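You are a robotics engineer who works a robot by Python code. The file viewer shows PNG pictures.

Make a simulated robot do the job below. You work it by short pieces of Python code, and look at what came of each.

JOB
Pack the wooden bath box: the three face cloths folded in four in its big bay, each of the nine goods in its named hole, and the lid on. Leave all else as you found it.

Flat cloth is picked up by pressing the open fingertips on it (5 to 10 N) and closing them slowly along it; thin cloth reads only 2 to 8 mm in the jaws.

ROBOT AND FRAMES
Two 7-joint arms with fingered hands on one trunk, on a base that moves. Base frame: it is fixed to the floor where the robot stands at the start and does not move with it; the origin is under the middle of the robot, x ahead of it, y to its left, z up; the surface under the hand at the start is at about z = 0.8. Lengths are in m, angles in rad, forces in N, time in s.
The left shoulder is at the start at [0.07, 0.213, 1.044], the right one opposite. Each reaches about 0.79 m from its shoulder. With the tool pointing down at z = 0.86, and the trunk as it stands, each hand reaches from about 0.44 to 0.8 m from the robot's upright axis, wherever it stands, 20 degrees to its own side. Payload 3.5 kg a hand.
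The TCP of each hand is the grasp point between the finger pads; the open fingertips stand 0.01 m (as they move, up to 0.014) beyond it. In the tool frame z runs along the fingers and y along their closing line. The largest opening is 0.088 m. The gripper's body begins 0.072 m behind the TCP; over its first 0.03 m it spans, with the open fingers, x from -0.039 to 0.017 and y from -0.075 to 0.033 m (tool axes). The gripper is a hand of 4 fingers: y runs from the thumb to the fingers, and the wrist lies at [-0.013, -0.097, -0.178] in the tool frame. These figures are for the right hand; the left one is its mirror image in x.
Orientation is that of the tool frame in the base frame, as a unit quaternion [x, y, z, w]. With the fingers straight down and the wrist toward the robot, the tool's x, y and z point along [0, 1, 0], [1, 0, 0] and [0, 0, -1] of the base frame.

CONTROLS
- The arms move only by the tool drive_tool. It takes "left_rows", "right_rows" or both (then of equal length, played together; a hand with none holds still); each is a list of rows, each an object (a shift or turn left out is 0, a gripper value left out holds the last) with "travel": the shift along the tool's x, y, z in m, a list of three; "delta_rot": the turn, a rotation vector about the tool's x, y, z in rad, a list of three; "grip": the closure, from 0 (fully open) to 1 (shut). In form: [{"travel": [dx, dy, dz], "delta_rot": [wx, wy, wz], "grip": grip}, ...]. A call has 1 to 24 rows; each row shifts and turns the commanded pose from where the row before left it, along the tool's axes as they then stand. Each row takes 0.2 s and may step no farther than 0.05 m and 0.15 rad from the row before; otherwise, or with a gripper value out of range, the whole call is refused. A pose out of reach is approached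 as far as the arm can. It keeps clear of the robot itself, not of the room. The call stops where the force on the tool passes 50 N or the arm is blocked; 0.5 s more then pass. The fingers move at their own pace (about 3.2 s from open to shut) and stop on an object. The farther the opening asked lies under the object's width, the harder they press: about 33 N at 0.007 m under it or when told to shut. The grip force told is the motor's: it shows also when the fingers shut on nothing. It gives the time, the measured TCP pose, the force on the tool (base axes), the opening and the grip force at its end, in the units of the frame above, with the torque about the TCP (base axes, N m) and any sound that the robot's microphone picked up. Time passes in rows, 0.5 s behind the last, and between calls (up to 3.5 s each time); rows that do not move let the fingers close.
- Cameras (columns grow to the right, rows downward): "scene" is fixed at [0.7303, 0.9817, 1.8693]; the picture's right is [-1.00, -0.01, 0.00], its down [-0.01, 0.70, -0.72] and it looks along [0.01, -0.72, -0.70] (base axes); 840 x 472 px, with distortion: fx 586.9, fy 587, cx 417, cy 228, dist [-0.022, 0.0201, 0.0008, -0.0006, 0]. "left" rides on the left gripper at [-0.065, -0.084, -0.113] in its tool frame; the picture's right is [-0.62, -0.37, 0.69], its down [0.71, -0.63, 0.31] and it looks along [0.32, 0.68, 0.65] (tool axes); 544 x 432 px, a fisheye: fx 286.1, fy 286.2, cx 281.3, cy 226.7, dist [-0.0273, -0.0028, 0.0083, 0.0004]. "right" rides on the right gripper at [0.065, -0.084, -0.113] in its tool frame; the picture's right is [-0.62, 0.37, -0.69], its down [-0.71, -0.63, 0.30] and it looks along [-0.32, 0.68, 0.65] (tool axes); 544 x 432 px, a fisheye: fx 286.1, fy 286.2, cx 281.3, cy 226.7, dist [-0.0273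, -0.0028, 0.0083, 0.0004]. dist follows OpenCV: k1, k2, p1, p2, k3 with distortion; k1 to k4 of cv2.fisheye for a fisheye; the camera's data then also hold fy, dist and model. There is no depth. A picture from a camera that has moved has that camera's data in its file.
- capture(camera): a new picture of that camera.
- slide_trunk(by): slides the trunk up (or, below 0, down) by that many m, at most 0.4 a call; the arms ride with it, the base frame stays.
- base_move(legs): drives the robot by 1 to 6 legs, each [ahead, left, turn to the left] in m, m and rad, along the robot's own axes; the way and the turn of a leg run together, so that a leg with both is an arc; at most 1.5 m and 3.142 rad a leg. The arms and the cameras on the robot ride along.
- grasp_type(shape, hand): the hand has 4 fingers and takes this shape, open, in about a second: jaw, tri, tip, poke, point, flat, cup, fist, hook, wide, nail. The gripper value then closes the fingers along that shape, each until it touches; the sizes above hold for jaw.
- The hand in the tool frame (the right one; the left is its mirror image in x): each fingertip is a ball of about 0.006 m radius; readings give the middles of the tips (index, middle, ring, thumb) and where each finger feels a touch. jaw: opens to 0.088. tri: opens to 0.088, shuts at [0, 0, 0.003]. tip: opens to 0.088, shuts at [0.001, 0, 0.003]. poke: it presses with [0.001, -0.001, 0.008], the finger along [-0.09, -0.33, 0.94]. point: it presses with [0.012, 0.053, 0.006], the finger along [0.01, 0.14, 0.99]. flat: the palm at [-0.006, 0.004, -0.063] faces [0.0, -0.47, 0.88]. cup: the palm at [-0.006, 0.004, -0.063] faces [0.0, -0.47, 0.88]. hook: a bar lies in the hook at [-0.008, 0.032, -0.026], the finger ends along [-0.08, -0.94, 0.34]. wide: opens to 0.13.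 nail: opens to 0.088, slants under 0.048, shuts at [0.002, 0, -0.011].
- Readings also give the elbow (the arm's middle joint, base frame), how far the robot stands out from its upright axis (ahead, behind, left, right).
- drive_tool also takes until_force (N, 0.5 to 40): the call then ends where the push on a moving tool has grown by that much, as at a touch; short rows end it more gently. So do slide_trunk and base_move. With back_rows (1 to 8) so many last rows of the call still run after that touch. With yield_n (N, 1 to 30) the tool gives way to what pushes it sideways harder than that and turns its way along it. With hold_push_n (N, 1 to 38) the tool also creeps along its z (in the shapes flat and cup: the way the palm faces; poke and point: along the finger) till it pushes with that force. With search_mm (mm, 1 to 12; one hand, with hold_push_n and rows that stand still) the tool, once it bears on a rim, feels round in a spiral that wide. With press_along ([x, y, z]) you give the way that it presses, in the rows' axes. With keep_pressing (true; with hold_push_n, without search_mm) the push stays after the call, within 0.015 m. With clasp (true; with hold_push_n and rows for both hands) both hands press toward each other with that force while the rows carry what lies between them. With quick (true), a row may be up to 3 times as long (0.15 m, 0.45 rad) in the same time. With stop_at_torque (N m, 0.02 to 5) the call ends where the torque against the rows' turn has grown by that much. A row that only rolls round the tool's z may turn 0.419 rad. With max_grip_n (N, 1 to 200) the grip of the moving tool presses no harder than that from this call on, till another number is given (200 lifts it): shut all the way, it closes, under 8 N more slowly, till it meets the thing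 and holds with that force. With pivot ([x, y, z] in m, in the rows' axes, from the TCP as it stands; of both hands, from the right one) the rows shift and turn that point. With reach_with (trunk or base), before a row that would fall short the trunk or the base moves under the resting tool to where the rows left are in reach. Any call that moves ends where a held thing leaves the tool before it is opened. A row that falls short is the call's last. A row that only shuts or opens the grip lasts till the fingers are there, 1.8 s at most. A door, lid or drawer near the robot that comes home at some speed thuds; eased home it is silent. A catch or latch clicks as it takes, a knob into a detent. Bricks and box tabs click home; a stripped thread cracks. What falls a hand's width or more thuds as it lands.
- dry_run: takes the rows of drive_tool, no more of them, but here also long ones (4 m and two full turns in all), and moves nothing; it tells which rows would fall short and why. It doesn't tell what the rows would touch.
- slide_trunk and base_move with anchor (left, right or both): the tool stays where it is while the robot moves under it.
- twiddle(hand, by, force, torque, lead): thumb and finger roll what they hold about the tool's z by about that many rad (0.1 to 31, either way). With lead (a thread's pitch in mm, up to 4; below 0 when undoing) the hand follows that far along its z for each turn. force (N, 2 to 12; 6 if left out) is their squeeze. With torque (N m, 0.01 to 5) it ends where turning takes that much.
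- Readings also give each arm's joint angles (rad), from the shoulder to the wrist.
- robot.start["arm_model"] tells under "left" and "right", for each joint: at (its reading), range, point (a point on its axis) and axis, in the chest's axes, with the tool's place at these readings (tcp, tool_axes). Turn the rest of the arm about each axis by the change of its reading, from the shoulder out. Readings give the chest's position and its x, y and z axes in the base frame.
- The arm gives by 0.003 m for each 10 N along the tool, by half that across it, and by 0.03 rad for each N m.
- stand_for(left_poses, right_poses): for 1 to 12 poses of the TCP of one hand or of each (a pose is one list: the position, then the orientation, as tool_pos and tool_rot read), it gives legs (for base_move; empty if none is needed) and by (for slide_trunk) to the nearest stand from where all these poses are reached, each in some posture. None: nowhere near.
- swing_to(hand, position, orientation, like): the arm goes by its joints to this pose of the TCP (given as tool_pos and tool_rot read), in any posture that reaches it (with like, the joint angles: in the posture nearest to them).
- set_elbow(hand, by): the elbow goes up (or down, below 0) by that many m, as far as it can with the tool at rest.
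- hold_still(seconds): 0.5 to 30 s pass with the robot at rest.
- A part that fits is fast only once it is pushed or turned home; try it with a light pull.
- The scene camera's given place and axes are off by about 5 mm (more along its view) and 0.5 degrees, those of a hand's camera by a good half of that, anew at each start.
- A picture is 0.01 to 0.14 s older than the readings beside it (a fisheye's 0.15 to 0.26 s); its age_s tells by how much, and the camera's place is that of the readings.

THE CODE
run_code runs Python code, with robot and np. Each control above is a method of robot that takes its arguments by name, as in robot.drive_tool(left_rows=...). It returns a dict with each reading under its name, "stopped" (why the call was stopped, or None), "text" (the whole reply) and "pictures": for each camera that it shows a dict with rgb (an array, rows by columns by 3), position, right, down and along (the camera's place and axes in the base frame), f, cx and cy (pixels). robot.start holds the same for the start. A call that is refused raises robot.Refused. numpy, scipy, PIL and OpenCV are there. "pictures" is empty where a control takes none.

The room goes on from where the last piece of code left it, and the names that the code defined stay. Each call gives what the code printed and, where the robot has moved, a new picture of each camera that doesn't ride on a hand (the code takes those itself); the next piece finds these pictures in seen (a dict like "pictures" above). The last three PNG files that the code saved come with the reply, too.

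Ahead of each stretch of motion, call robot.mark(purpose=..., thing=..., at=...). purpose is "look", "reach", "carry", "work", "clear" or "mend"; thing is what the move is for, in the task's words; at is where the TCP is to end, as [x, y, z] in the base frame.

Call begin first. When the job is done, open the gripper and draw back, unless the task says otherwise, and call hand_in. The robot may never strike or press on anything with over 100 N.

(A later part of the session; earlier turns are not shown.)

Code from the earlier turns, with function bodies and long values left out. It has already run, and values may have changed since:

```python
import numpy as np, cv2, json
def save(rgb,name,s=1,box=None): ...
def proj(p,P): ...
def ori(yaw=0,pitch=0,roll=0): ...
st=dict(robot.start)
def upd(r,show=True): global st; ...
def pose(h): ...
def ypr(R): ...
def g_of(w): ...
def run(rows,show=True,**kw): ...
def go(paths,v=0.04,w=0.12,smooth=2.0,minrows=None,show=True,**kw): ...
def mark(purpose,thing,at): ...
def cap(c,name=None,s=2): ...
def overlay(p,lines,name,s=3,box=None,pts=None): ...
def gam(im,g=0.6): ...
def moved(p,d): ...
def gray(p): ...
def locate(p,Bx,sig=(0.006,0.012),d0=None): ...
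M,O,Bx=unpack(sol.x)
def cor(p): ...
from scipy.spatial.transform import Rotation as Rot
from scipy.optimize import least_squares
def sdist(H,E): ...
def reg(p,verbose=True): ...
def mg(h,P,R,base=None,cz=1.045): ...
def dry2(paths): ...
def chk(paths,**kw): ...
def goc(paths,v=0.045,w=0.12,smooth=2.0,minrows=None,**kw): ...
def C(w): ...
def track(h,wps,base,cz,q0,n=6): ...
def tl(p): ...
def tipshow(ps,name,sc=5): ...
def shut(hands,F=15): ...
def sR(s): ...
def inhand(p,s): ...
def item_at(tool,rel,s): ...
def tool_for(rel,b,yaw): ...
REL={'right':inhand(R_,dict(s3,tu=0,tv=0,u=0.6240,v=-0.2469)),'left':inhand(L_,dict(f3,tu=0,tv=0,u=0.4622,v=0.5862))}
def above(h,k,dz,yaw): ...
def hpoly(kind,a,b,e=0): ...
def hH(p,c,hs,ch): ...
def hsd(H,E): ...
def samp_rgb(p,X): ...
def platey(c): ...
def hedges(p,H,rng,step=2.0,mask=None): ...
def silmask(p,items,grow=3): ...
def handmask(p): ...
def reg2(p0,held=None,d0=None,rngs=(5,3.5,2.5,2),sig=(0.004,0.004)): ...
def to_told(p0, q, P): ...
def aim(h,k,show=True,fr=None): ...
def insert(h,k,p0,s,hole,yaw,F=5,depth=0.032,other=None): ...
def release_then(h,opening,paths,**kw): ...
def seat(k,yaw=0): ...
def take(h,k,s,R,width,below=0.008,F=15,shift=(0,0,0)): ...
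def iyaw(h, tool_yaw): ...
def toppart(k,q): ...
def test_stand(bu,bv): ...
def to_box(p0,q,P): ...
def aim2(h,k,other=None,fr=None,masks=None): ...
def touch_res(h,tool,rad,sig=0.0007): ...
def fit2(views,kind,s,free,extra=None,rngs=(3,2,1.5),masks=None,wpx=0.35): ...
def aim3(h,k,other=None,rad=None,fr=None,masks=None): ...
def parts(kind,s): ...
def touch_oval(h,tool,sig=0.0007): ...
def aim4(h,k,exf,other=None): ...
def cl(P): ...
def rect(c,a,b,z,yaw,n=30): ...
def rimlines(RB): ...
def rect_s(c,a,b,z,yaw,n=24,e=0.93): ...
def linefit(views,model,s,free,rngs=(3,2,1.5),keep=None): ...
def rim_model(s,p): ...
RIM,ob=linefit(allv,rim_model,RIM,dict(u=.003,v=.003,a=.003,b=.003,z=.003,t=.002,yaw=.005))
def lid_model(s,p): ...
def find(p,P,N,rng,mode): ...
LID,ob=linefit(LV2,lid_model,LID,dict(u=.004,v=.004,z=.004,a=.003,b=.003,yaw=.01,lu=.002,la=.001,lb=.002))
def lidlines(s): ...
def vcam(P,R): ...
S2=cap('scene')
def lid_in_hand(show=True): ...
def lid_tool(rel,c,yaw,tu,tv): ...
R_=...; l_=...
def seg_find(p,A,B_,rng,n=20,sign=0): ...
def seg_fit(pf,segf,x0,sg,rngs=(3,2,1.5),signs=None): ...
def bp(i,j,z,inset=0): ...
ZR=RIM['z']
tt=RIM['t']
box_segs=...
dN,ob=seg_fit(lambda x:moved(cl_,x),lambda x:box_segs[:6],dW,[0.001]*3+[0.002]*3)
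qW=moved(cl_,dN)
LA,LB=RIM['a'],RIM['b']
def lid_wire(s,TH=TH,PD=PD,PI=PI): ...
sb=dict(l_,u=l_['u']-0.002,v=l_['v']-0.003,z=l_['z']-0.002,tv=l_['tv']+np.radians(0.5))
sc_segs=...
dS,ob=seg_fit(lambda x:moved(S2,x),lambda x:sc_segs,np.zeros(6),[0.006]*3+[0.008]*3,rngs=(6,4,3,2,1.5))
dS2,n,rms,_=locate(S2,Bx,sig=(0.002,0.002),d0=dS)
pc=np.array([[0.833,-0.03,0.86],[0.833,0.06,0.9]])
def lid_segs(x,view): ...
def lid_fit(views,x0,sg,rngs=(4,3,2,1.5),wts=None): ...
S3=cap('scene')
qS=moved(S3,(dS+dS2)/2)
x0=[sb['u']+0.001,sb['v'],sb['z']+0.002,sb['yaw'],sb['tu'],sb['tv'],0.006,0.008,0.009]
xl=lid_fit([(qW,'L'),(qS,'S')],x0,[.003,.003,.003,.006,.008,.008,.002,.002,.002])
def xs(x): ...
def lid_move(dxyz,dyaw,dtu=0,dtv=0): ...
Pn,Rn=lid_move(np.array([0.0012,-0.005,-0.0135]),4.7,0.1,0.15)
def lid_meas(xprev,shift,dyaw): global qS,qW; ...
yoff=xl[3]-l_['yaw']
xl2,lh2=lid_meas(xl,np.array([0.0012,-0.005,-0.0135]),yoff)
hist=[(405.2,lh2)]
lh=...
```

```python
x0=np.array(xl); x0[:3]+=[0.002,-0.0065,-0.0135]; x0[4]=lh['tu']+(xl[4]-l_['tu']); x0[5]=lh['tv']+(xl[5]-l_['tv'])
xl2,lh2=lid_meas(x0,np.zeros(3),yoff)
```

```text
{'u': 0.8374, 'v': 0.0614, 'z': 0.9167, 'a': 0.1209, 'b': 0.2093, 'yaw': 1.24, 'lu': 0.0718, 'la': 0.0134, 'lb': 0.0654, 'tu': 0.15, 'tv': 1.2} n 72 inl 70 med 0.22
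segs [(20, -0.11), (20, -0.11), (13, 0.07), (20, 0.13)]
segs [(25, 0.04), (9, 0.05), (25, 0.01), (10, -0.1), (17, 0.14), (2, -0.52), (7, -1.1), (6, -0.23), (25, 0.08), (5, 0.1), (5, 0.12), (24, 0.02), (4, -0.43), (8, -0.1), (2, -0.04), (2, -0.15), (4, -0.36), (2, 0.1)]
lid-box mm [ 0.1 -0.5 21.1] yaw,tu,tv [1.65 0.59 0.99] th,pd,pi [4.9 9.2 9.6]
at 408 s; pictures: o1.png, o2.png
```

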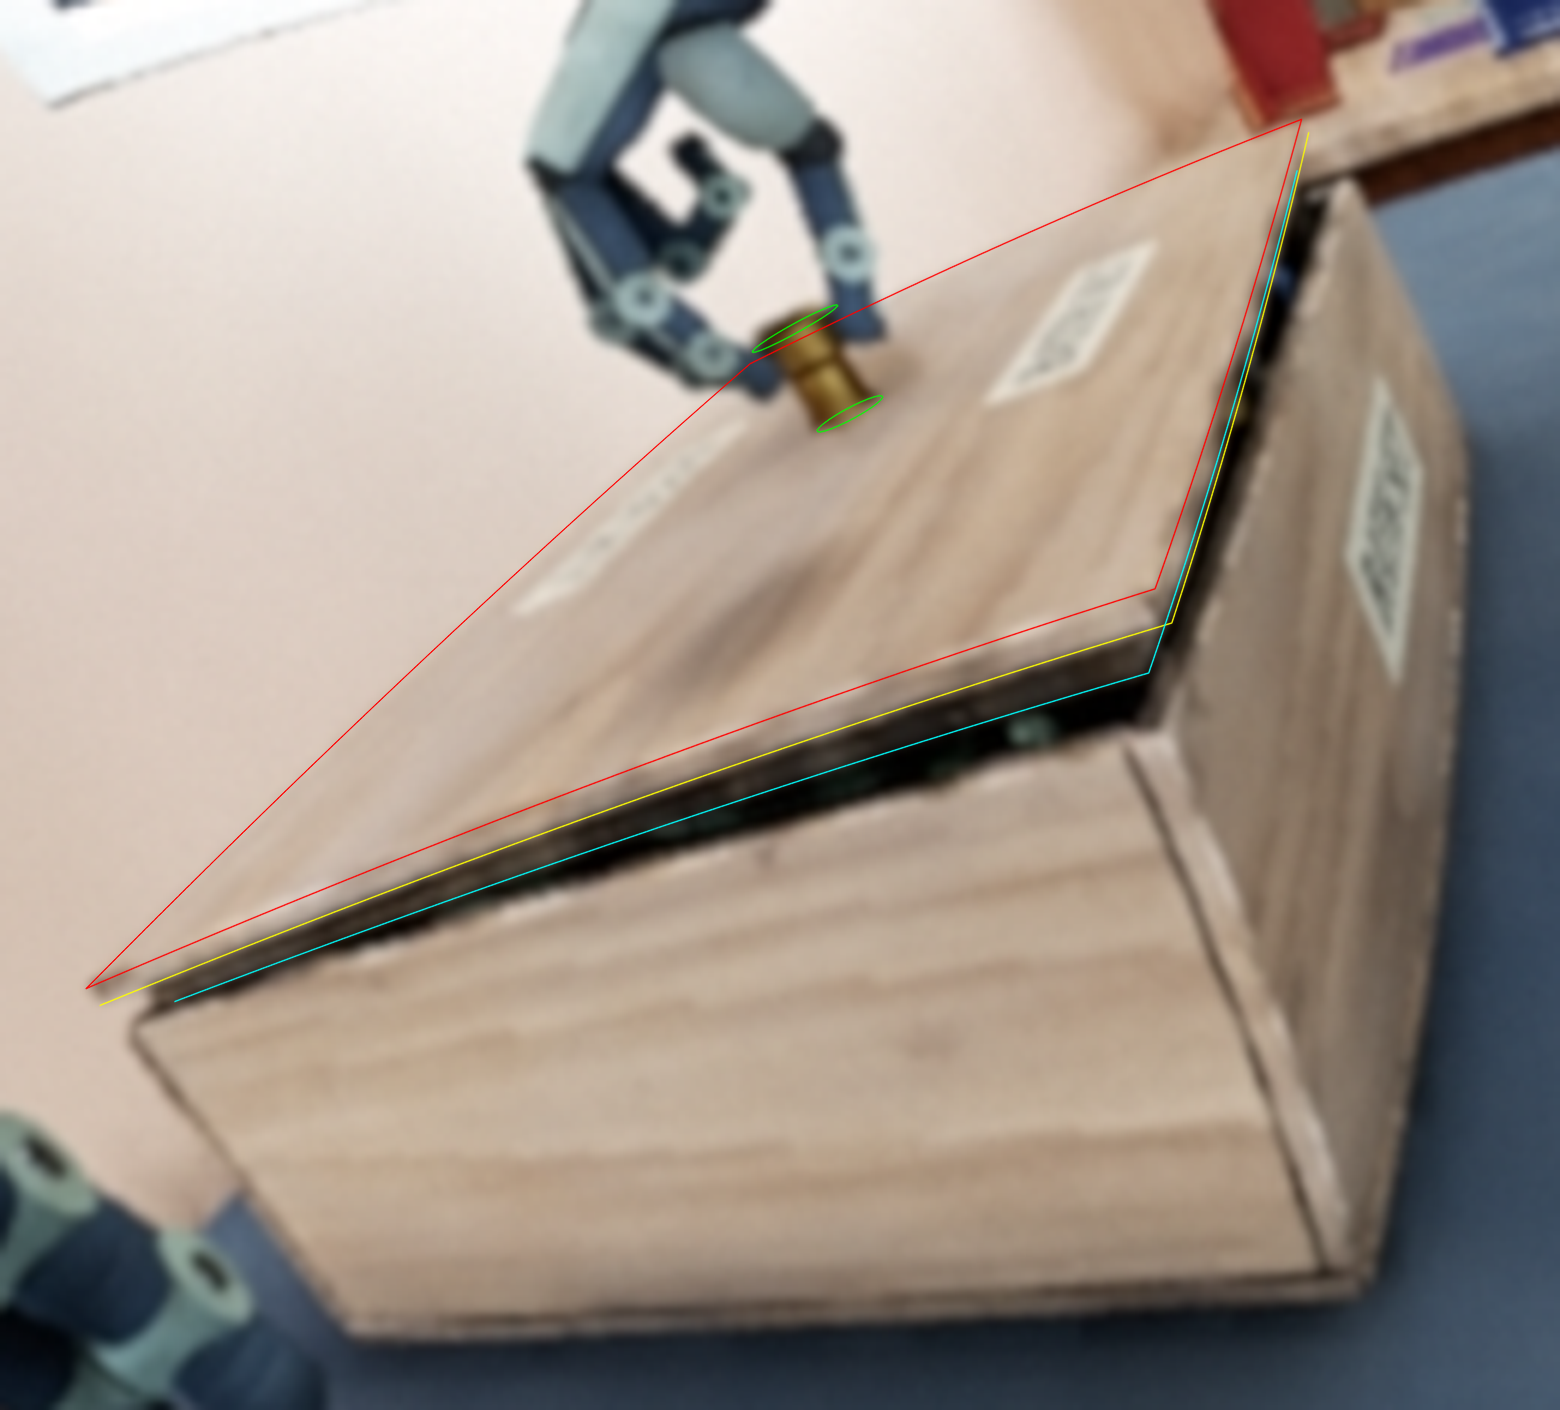

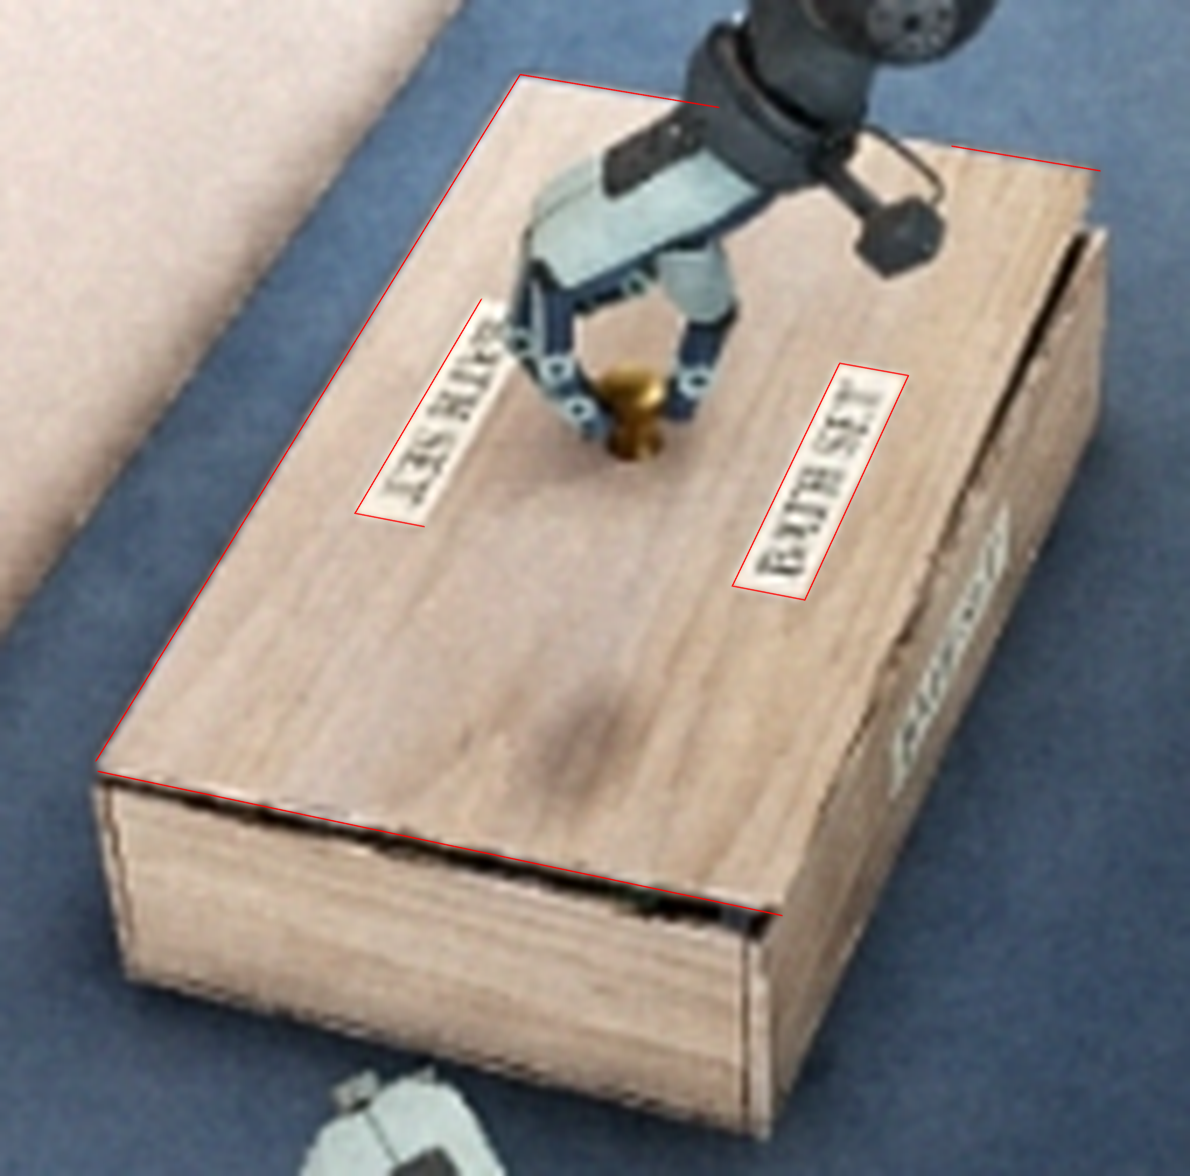

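```python
Pn,Rn=lid_move(np.array([0.0,0.0,-0.003]),-1.45,-0.5,-0.9); print(Pn,ypr(Rn))
mark('carry','lid',Pn)
goc({'right':[(Pn,Rn,1.0)]},v=0.004,w=0.008,smooth=3)
x0=np.array(xl2); x0[2]-=0.003
Rp,lh=lid_in_hand(False); x0[4]=lh['tu']+(xl2[4]-lh2['tu']); x0[5]=lh['tv']+(xl2[5]-lh2['tv'])
xl3,lh3=lid_meas(x0,np.zeros(3),yoff)
```

```text
[0.8366 0.0645 0.9386] [19.1  1.5 -0.7]
rows 7
t=410.1 stopped=None base(uv)=[0.379  0.0634] head=-0.3 chestz=1.185
  left [0.7601 0.4155 0.8955] [-34.9  25.1 -17.7] F [-0.5  0.3  0. ] open 0.0348 gf 0.2
  right [0.836  0.064  0.9388] [19.1  1.5 -1.1] F [-0.6 -0.5 -3.7] open 0.0155 gf 16.1
  | right_touch: [[0.0033, 0.0076, 0.0024], [-0.0068, 0.0101, 0.0025], -, [-0.0002, -0.0146, 0.002]] | right joints allow a turn about the tool's z of: [0.175, -3.142]
{'u': 0.8368, 'v': 0.0611, 'z': 0.9145, 'a': 0.1209, 'b': 0.2093, 'yaw': -0.27, 'lu': 0.0718, 'la': 0.0134, 'lb': 0.0654, 'tu': -0.39, 'tv': 0.5} n 72 inl 71 med 0.18
{'u': 0.8371, 'v': 0.0612, 'z': 0.9137, 'a': 0.1209, 'b': 0.2093, 'yaw': -0.31, 'lu': 0.0718, 'la': 0.0134, 'lb': 0.0654, 'tu': -0.58, 'tv': 0.3} n 71 inl 69 med 0.22
segs [(20, -0.13), (20, -0.08), (15, 0.12), (20, 0.14)]
segs [(23, 0.06), (7, -0.02), (25, 0.01), (10, -0.12), (17, -0.16), (1, -0.41), (7, -1.08), (6, -0.12), (25, 0.12), (5, 0.08), (5, 0.35), (24, -0.02), (6, -0.33), (7, 0.07), (2, 0.17), (2, -0.04), (4, -0.34), (2, -0.07)]
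lid-box mm [-0.2 -0.4 18.3] yaw,tu,tv [0.1  0.17 0.26] th,pd,pi [4.8 9.1 9.6]
at 410 s; pictures: scene, o1.png, o2.png
```

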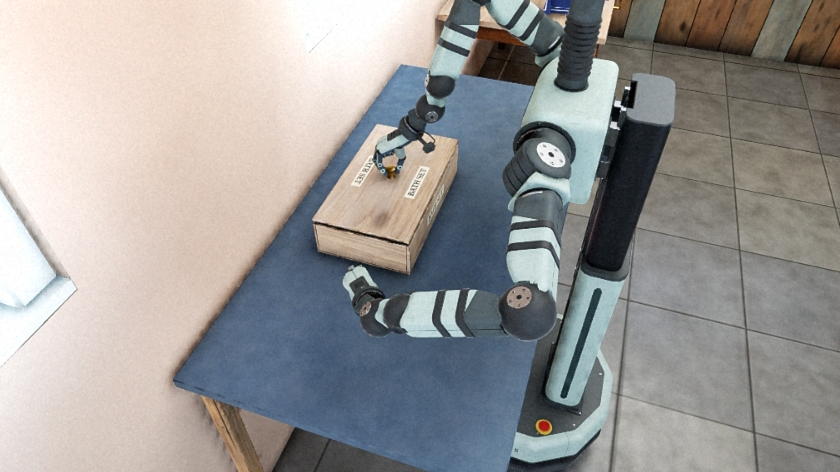

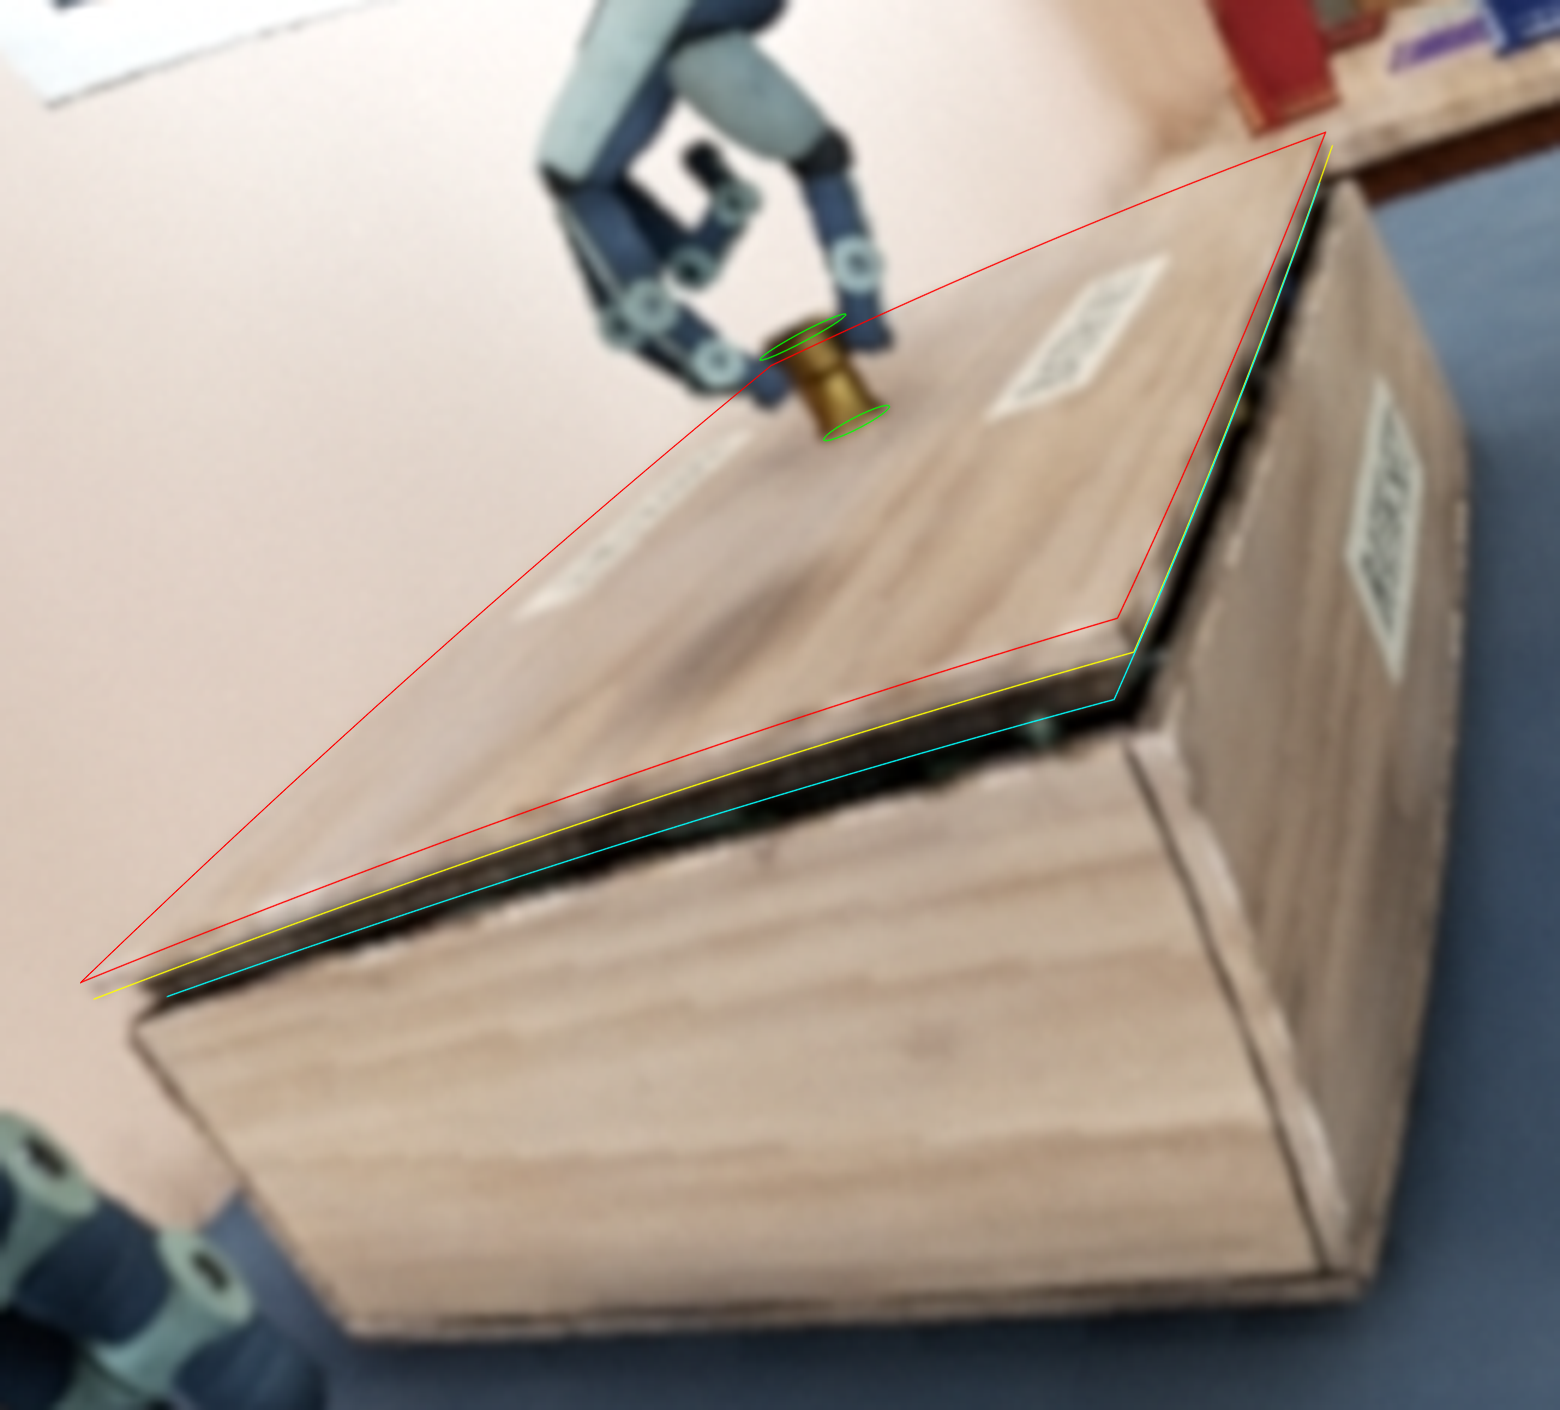

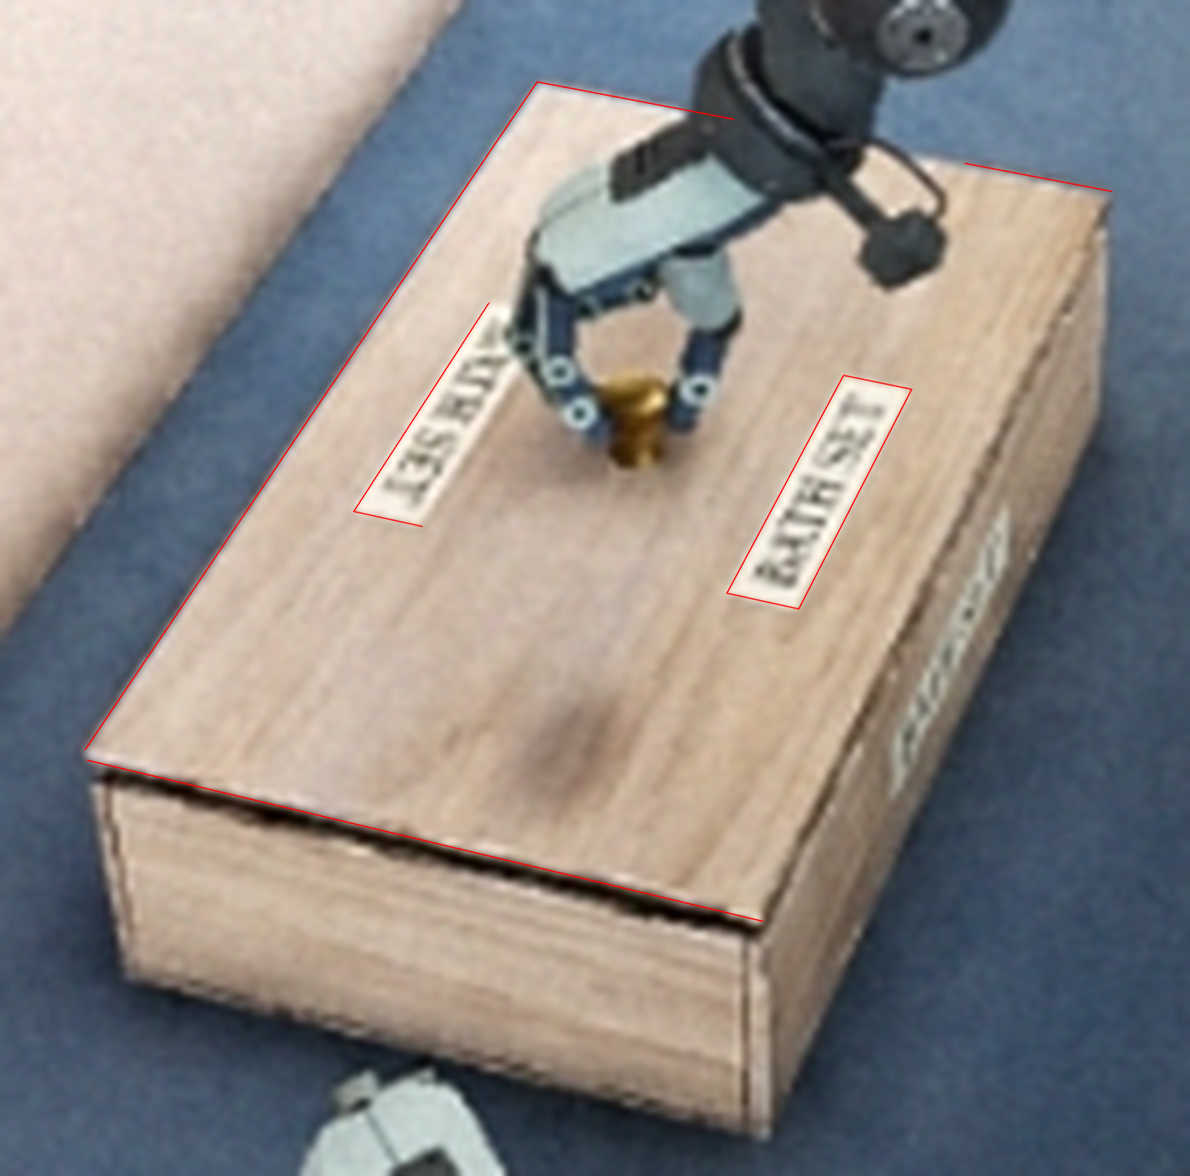

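```python
P,R=pose('right')
mark('work','lid',P-[0,0,0.0135])
go({'right':[(P-[0,0,0.017],R,1.0)]},v=0.002,smooth=1.0,until_force=8)
print('sank mm',np.round((P-pose('right')[0])*1000,1))
x0=np.array(xl3); x0[2]+=pose('right')[0][2]-P[2]; x0[4]=0; x0[5]=0
xl4,lh4=lid_meas(x0,np.zeros(3),yoff)
save(gam(qW['rgb']),'o2.png',6,(245,10,505,245))
```

```text
rows 10
t=412.5 stopped=stopped in row 10 (right hand): the force on the tool changed by as much as was asked; the commanded pose now lies on the row's line, as far along as the tool got base(uv)=[0.379  0.0634] head=-0.3 chestz=1.185
  left [0.7602 0.4155 0.8956] [-34.9  25.1 -17.7] F [-0.6  0.3  0.1] open 0.0348 gf 0.0
  right [0.8367 0.0644 0.9279] [19.1  1.5 -1.1] F [ 0.   0.  -1.5] open 0.0163 gf 16.3
  | right_touch: [[0.0048, 0.0073, 0.0022], [-0.006, 0.0103, 0.0021], -, [-0.0006, -0.0163, 0.0017]] | right joints allow a turn about the tool's z of: [0.175, -3.491] | stopped in row 10 (right hand): the force on the tool changed by as much as was asked; the commanded pose now lies on the row's line, as far along as the tool got
sank mm [-0.7 -0.4 10.9]
{'u': 0.837, 'v': 0.0617, 'z': 0.9038, 'a': 0.1209, 'b': 0.2093, 'yaw': -0.31, 'lu': 0.0718, 'la': 0.0134, 'lb': 0.0654, 'tu': -0.61, 'tv': 0.24} n 72 inl 71 med 0.21
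segs [(20, -0.02), (20, -0.06), (10, 0.05), (20, 0.12)]
segs [(24, -0.04), (9, -0.07), (20, 0.22), (25, -0.11), (23, -0.52), (2, 0.01), (7, -0.05), (6, 1.02), (25, 0.14), (6, 0.24), (5, 0.67), (23, -0.49), (5, -0.08), (7, 0.35), (2, 0.68), (2, 0.53), (3, -0.23), (2, 0.42)]
lid-box mm [-0.1 -0.5  8.8] yaw,tu,tv [ 0.19  0.41 -0.19] th,pd,pi [ 4.2  8.7 10. ]
at 413 s; pictures: scene, o1.png, o2.png
```

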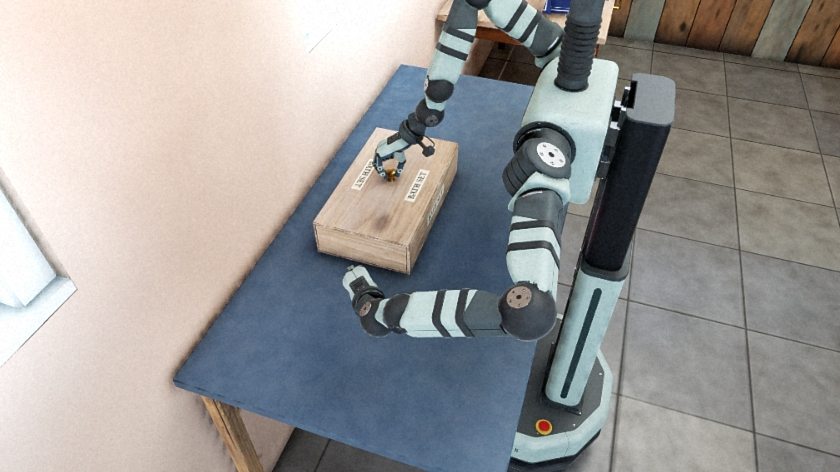

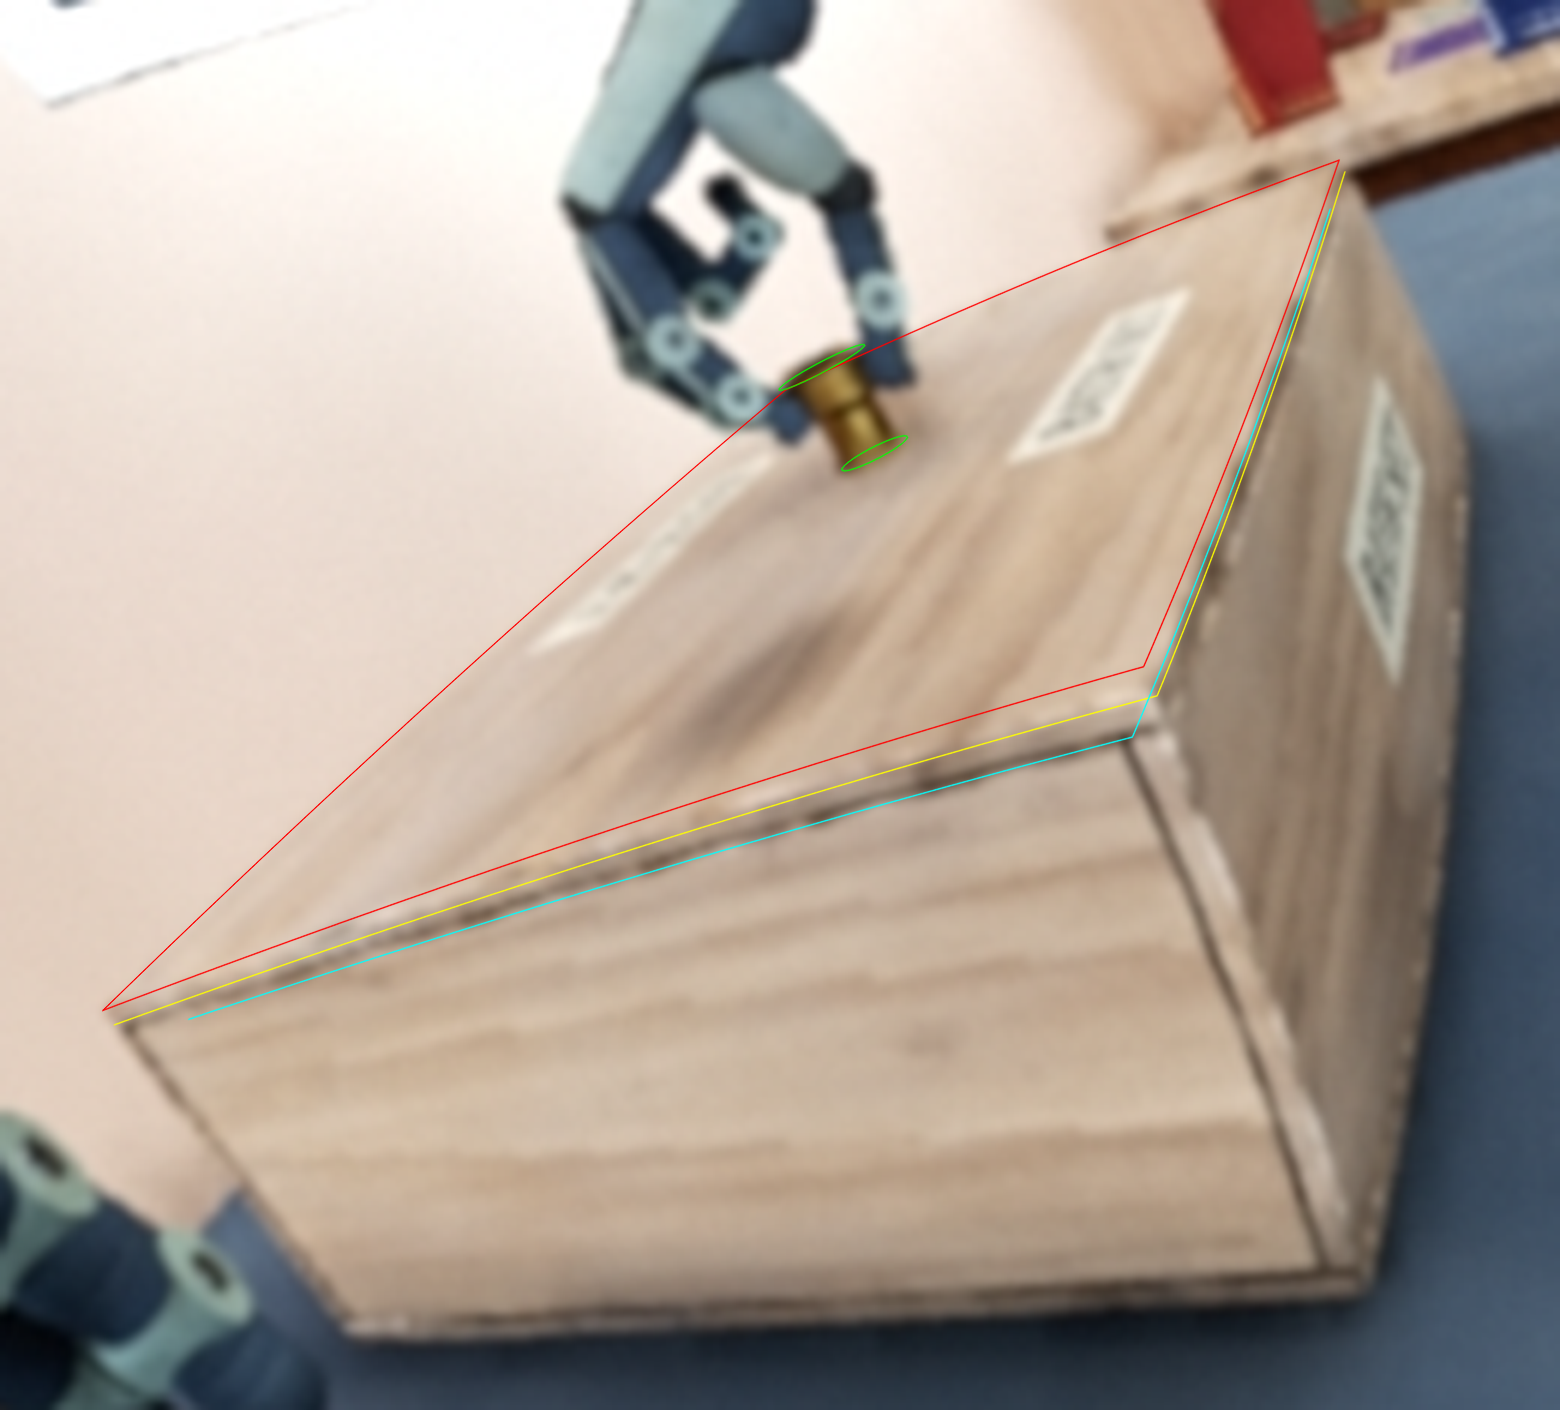

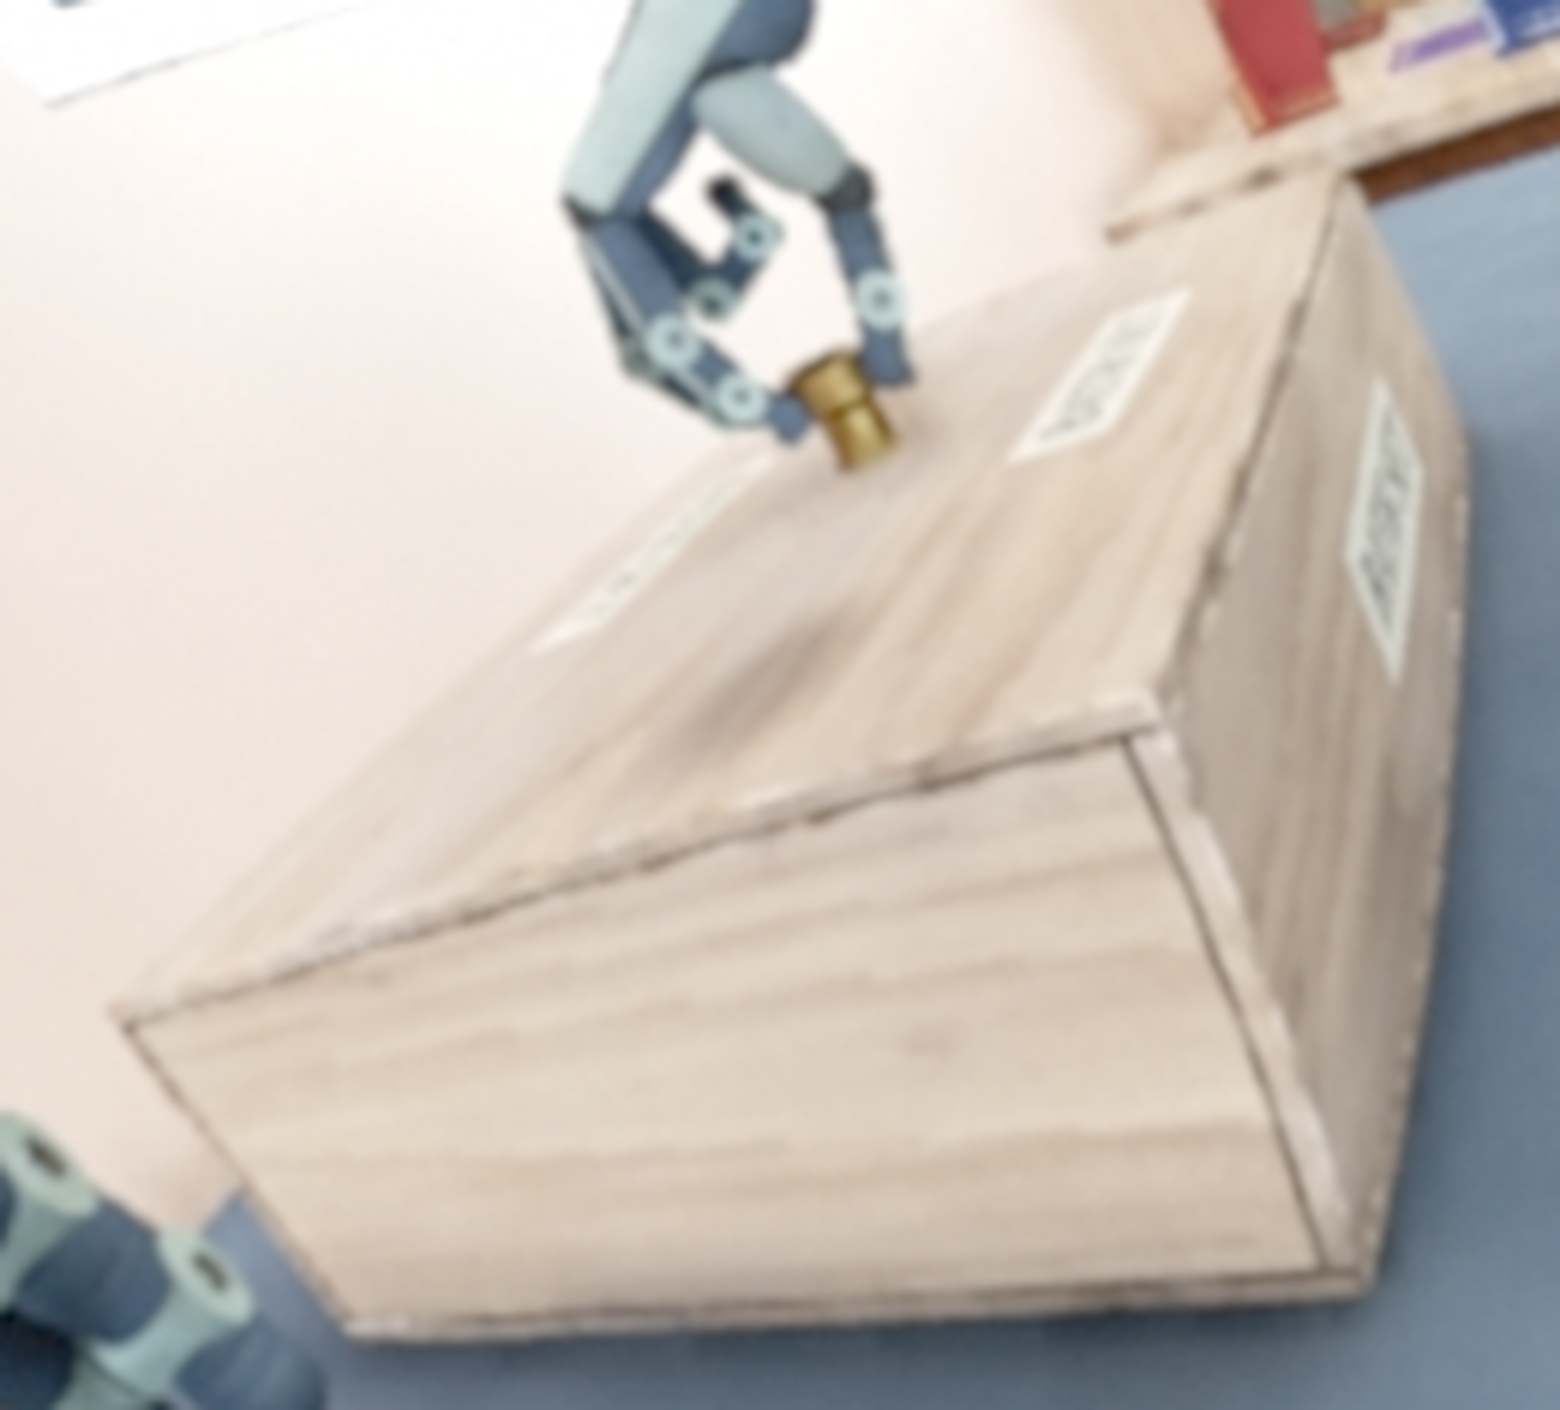

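```python
P,R=pose('right')
mark('work','lid',P)
r=run({'right_rows':[{'grip':1.0}]*6},hold_push_n=8)
print('sank mm',np.round((P-pose('right')[0])*1000,1))
Rp,lh5=lid_in_hand(False)
L1=cap('left'); save(gam(L1['rgb']),'o2.png',6,(245,10,505,245))
```

```text
rows 6
t=413.9 stopped=None base(uv)=[0.379  0.0634] head=-0.3 chestz=1.185
  left [0.7601 0.4153 0.8956] [-34.9  25.1 -17.7] F [-0.5  0.3 -0.1] open 0.0348 gf 0.0
  right [0.8364 0.0644 0.9274] [19.   1.6 -1. ] F [ 0.6 -1.   3.7] open 0.0163 gf 15.5
  | left_mean force: [-0.48, 0.34, -0.03] | right_mean force: [0.24, -0.68, 3.29] | right_touch: [[0.005, 0.0072, 0.0028], [-0.0059, 0.0101, 0.0027], -, [-0.0004, -0.0146, 0.0018]] | right joints allow a turn about the tool's z of: [0.175, -3.491]
sank mm [ 0.3 -0.   0.5]
{'u': 0.837, 'v': 0.0618, 'z': 0.9038, 'a': 0.1209, 'b': 0.2093, 'yaw': -0.32, 'lu': 0.0718, 'la': 0.0134, 'lb': 0.0654, 'tu': -0.53, 'tv': 0.27} n 72 inl 70 med 0.26
at 414 s; pictures: scene, o2.png
```

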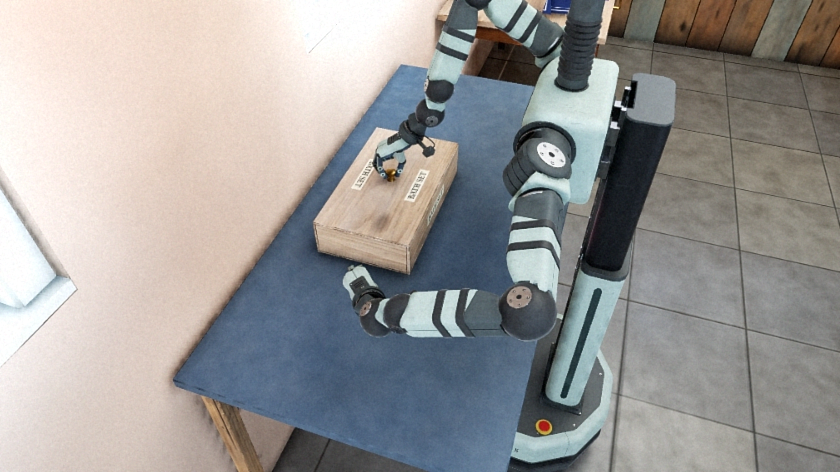

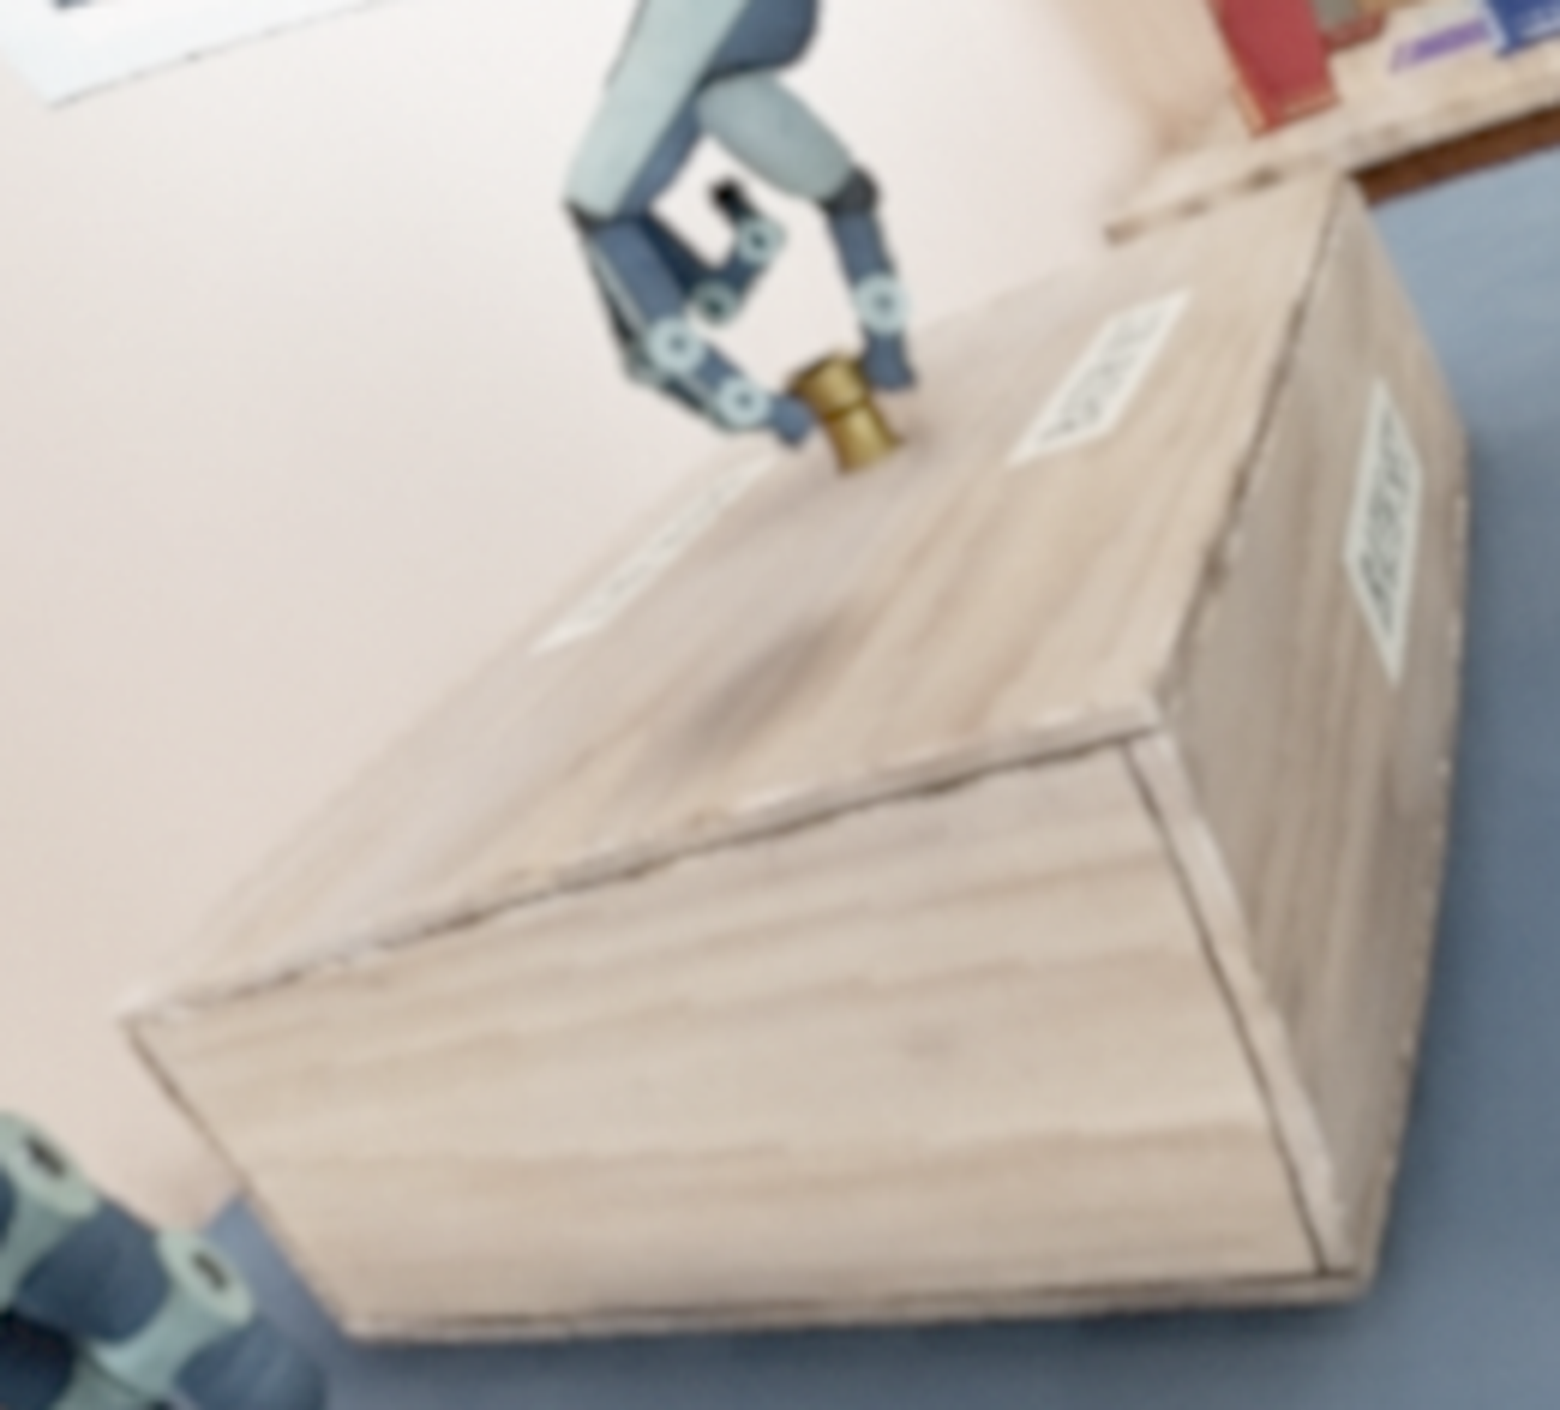

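```python
P,R=pose('right')
mark('clear','lid',(0.80,-0.16,1.03))
release_then('right',0.042,{'right':[(P+[0,0,0.05],None,g_of(0.055)),((0.80,-0.16,1.03),ori(8),0.0)],'left':[(None,None,g_of(0.05)),(None,None,0.0)]},v=[0.025,0.04])
L1=cap('left'); save(gam(L1['rgb']),'l.png',5,(245,10,505,245))
R1=cap('right','r.png',2); S=cap('scene'); save(S['rgb'],'s.png',6,(300,112,470,280))
```

```text
rows 11
t=419.0 stopped=None base(uv)=[0.379  0.0634] head=-0.3 chestz=1.185
  left [0.7596 0.4148 0.8958] [-34.9  25.1 -17.7] F [-0.4  0.4  0.1] open 0.0862 gf 0.1
  right [ 0.8011 -0.1606  1.0265] [ 8.  -0.4  0. ] F [-0.7 -0.4 -0.5] open 0.0858 gf 0.1
  | left joints allow a turn about the tool's z of: [2.443, -5.236] | right joints allow a turn about the tool's z of: [4.014, -3.316]
at 419 s; pictures: scene, l.png, r.png, s.png
```

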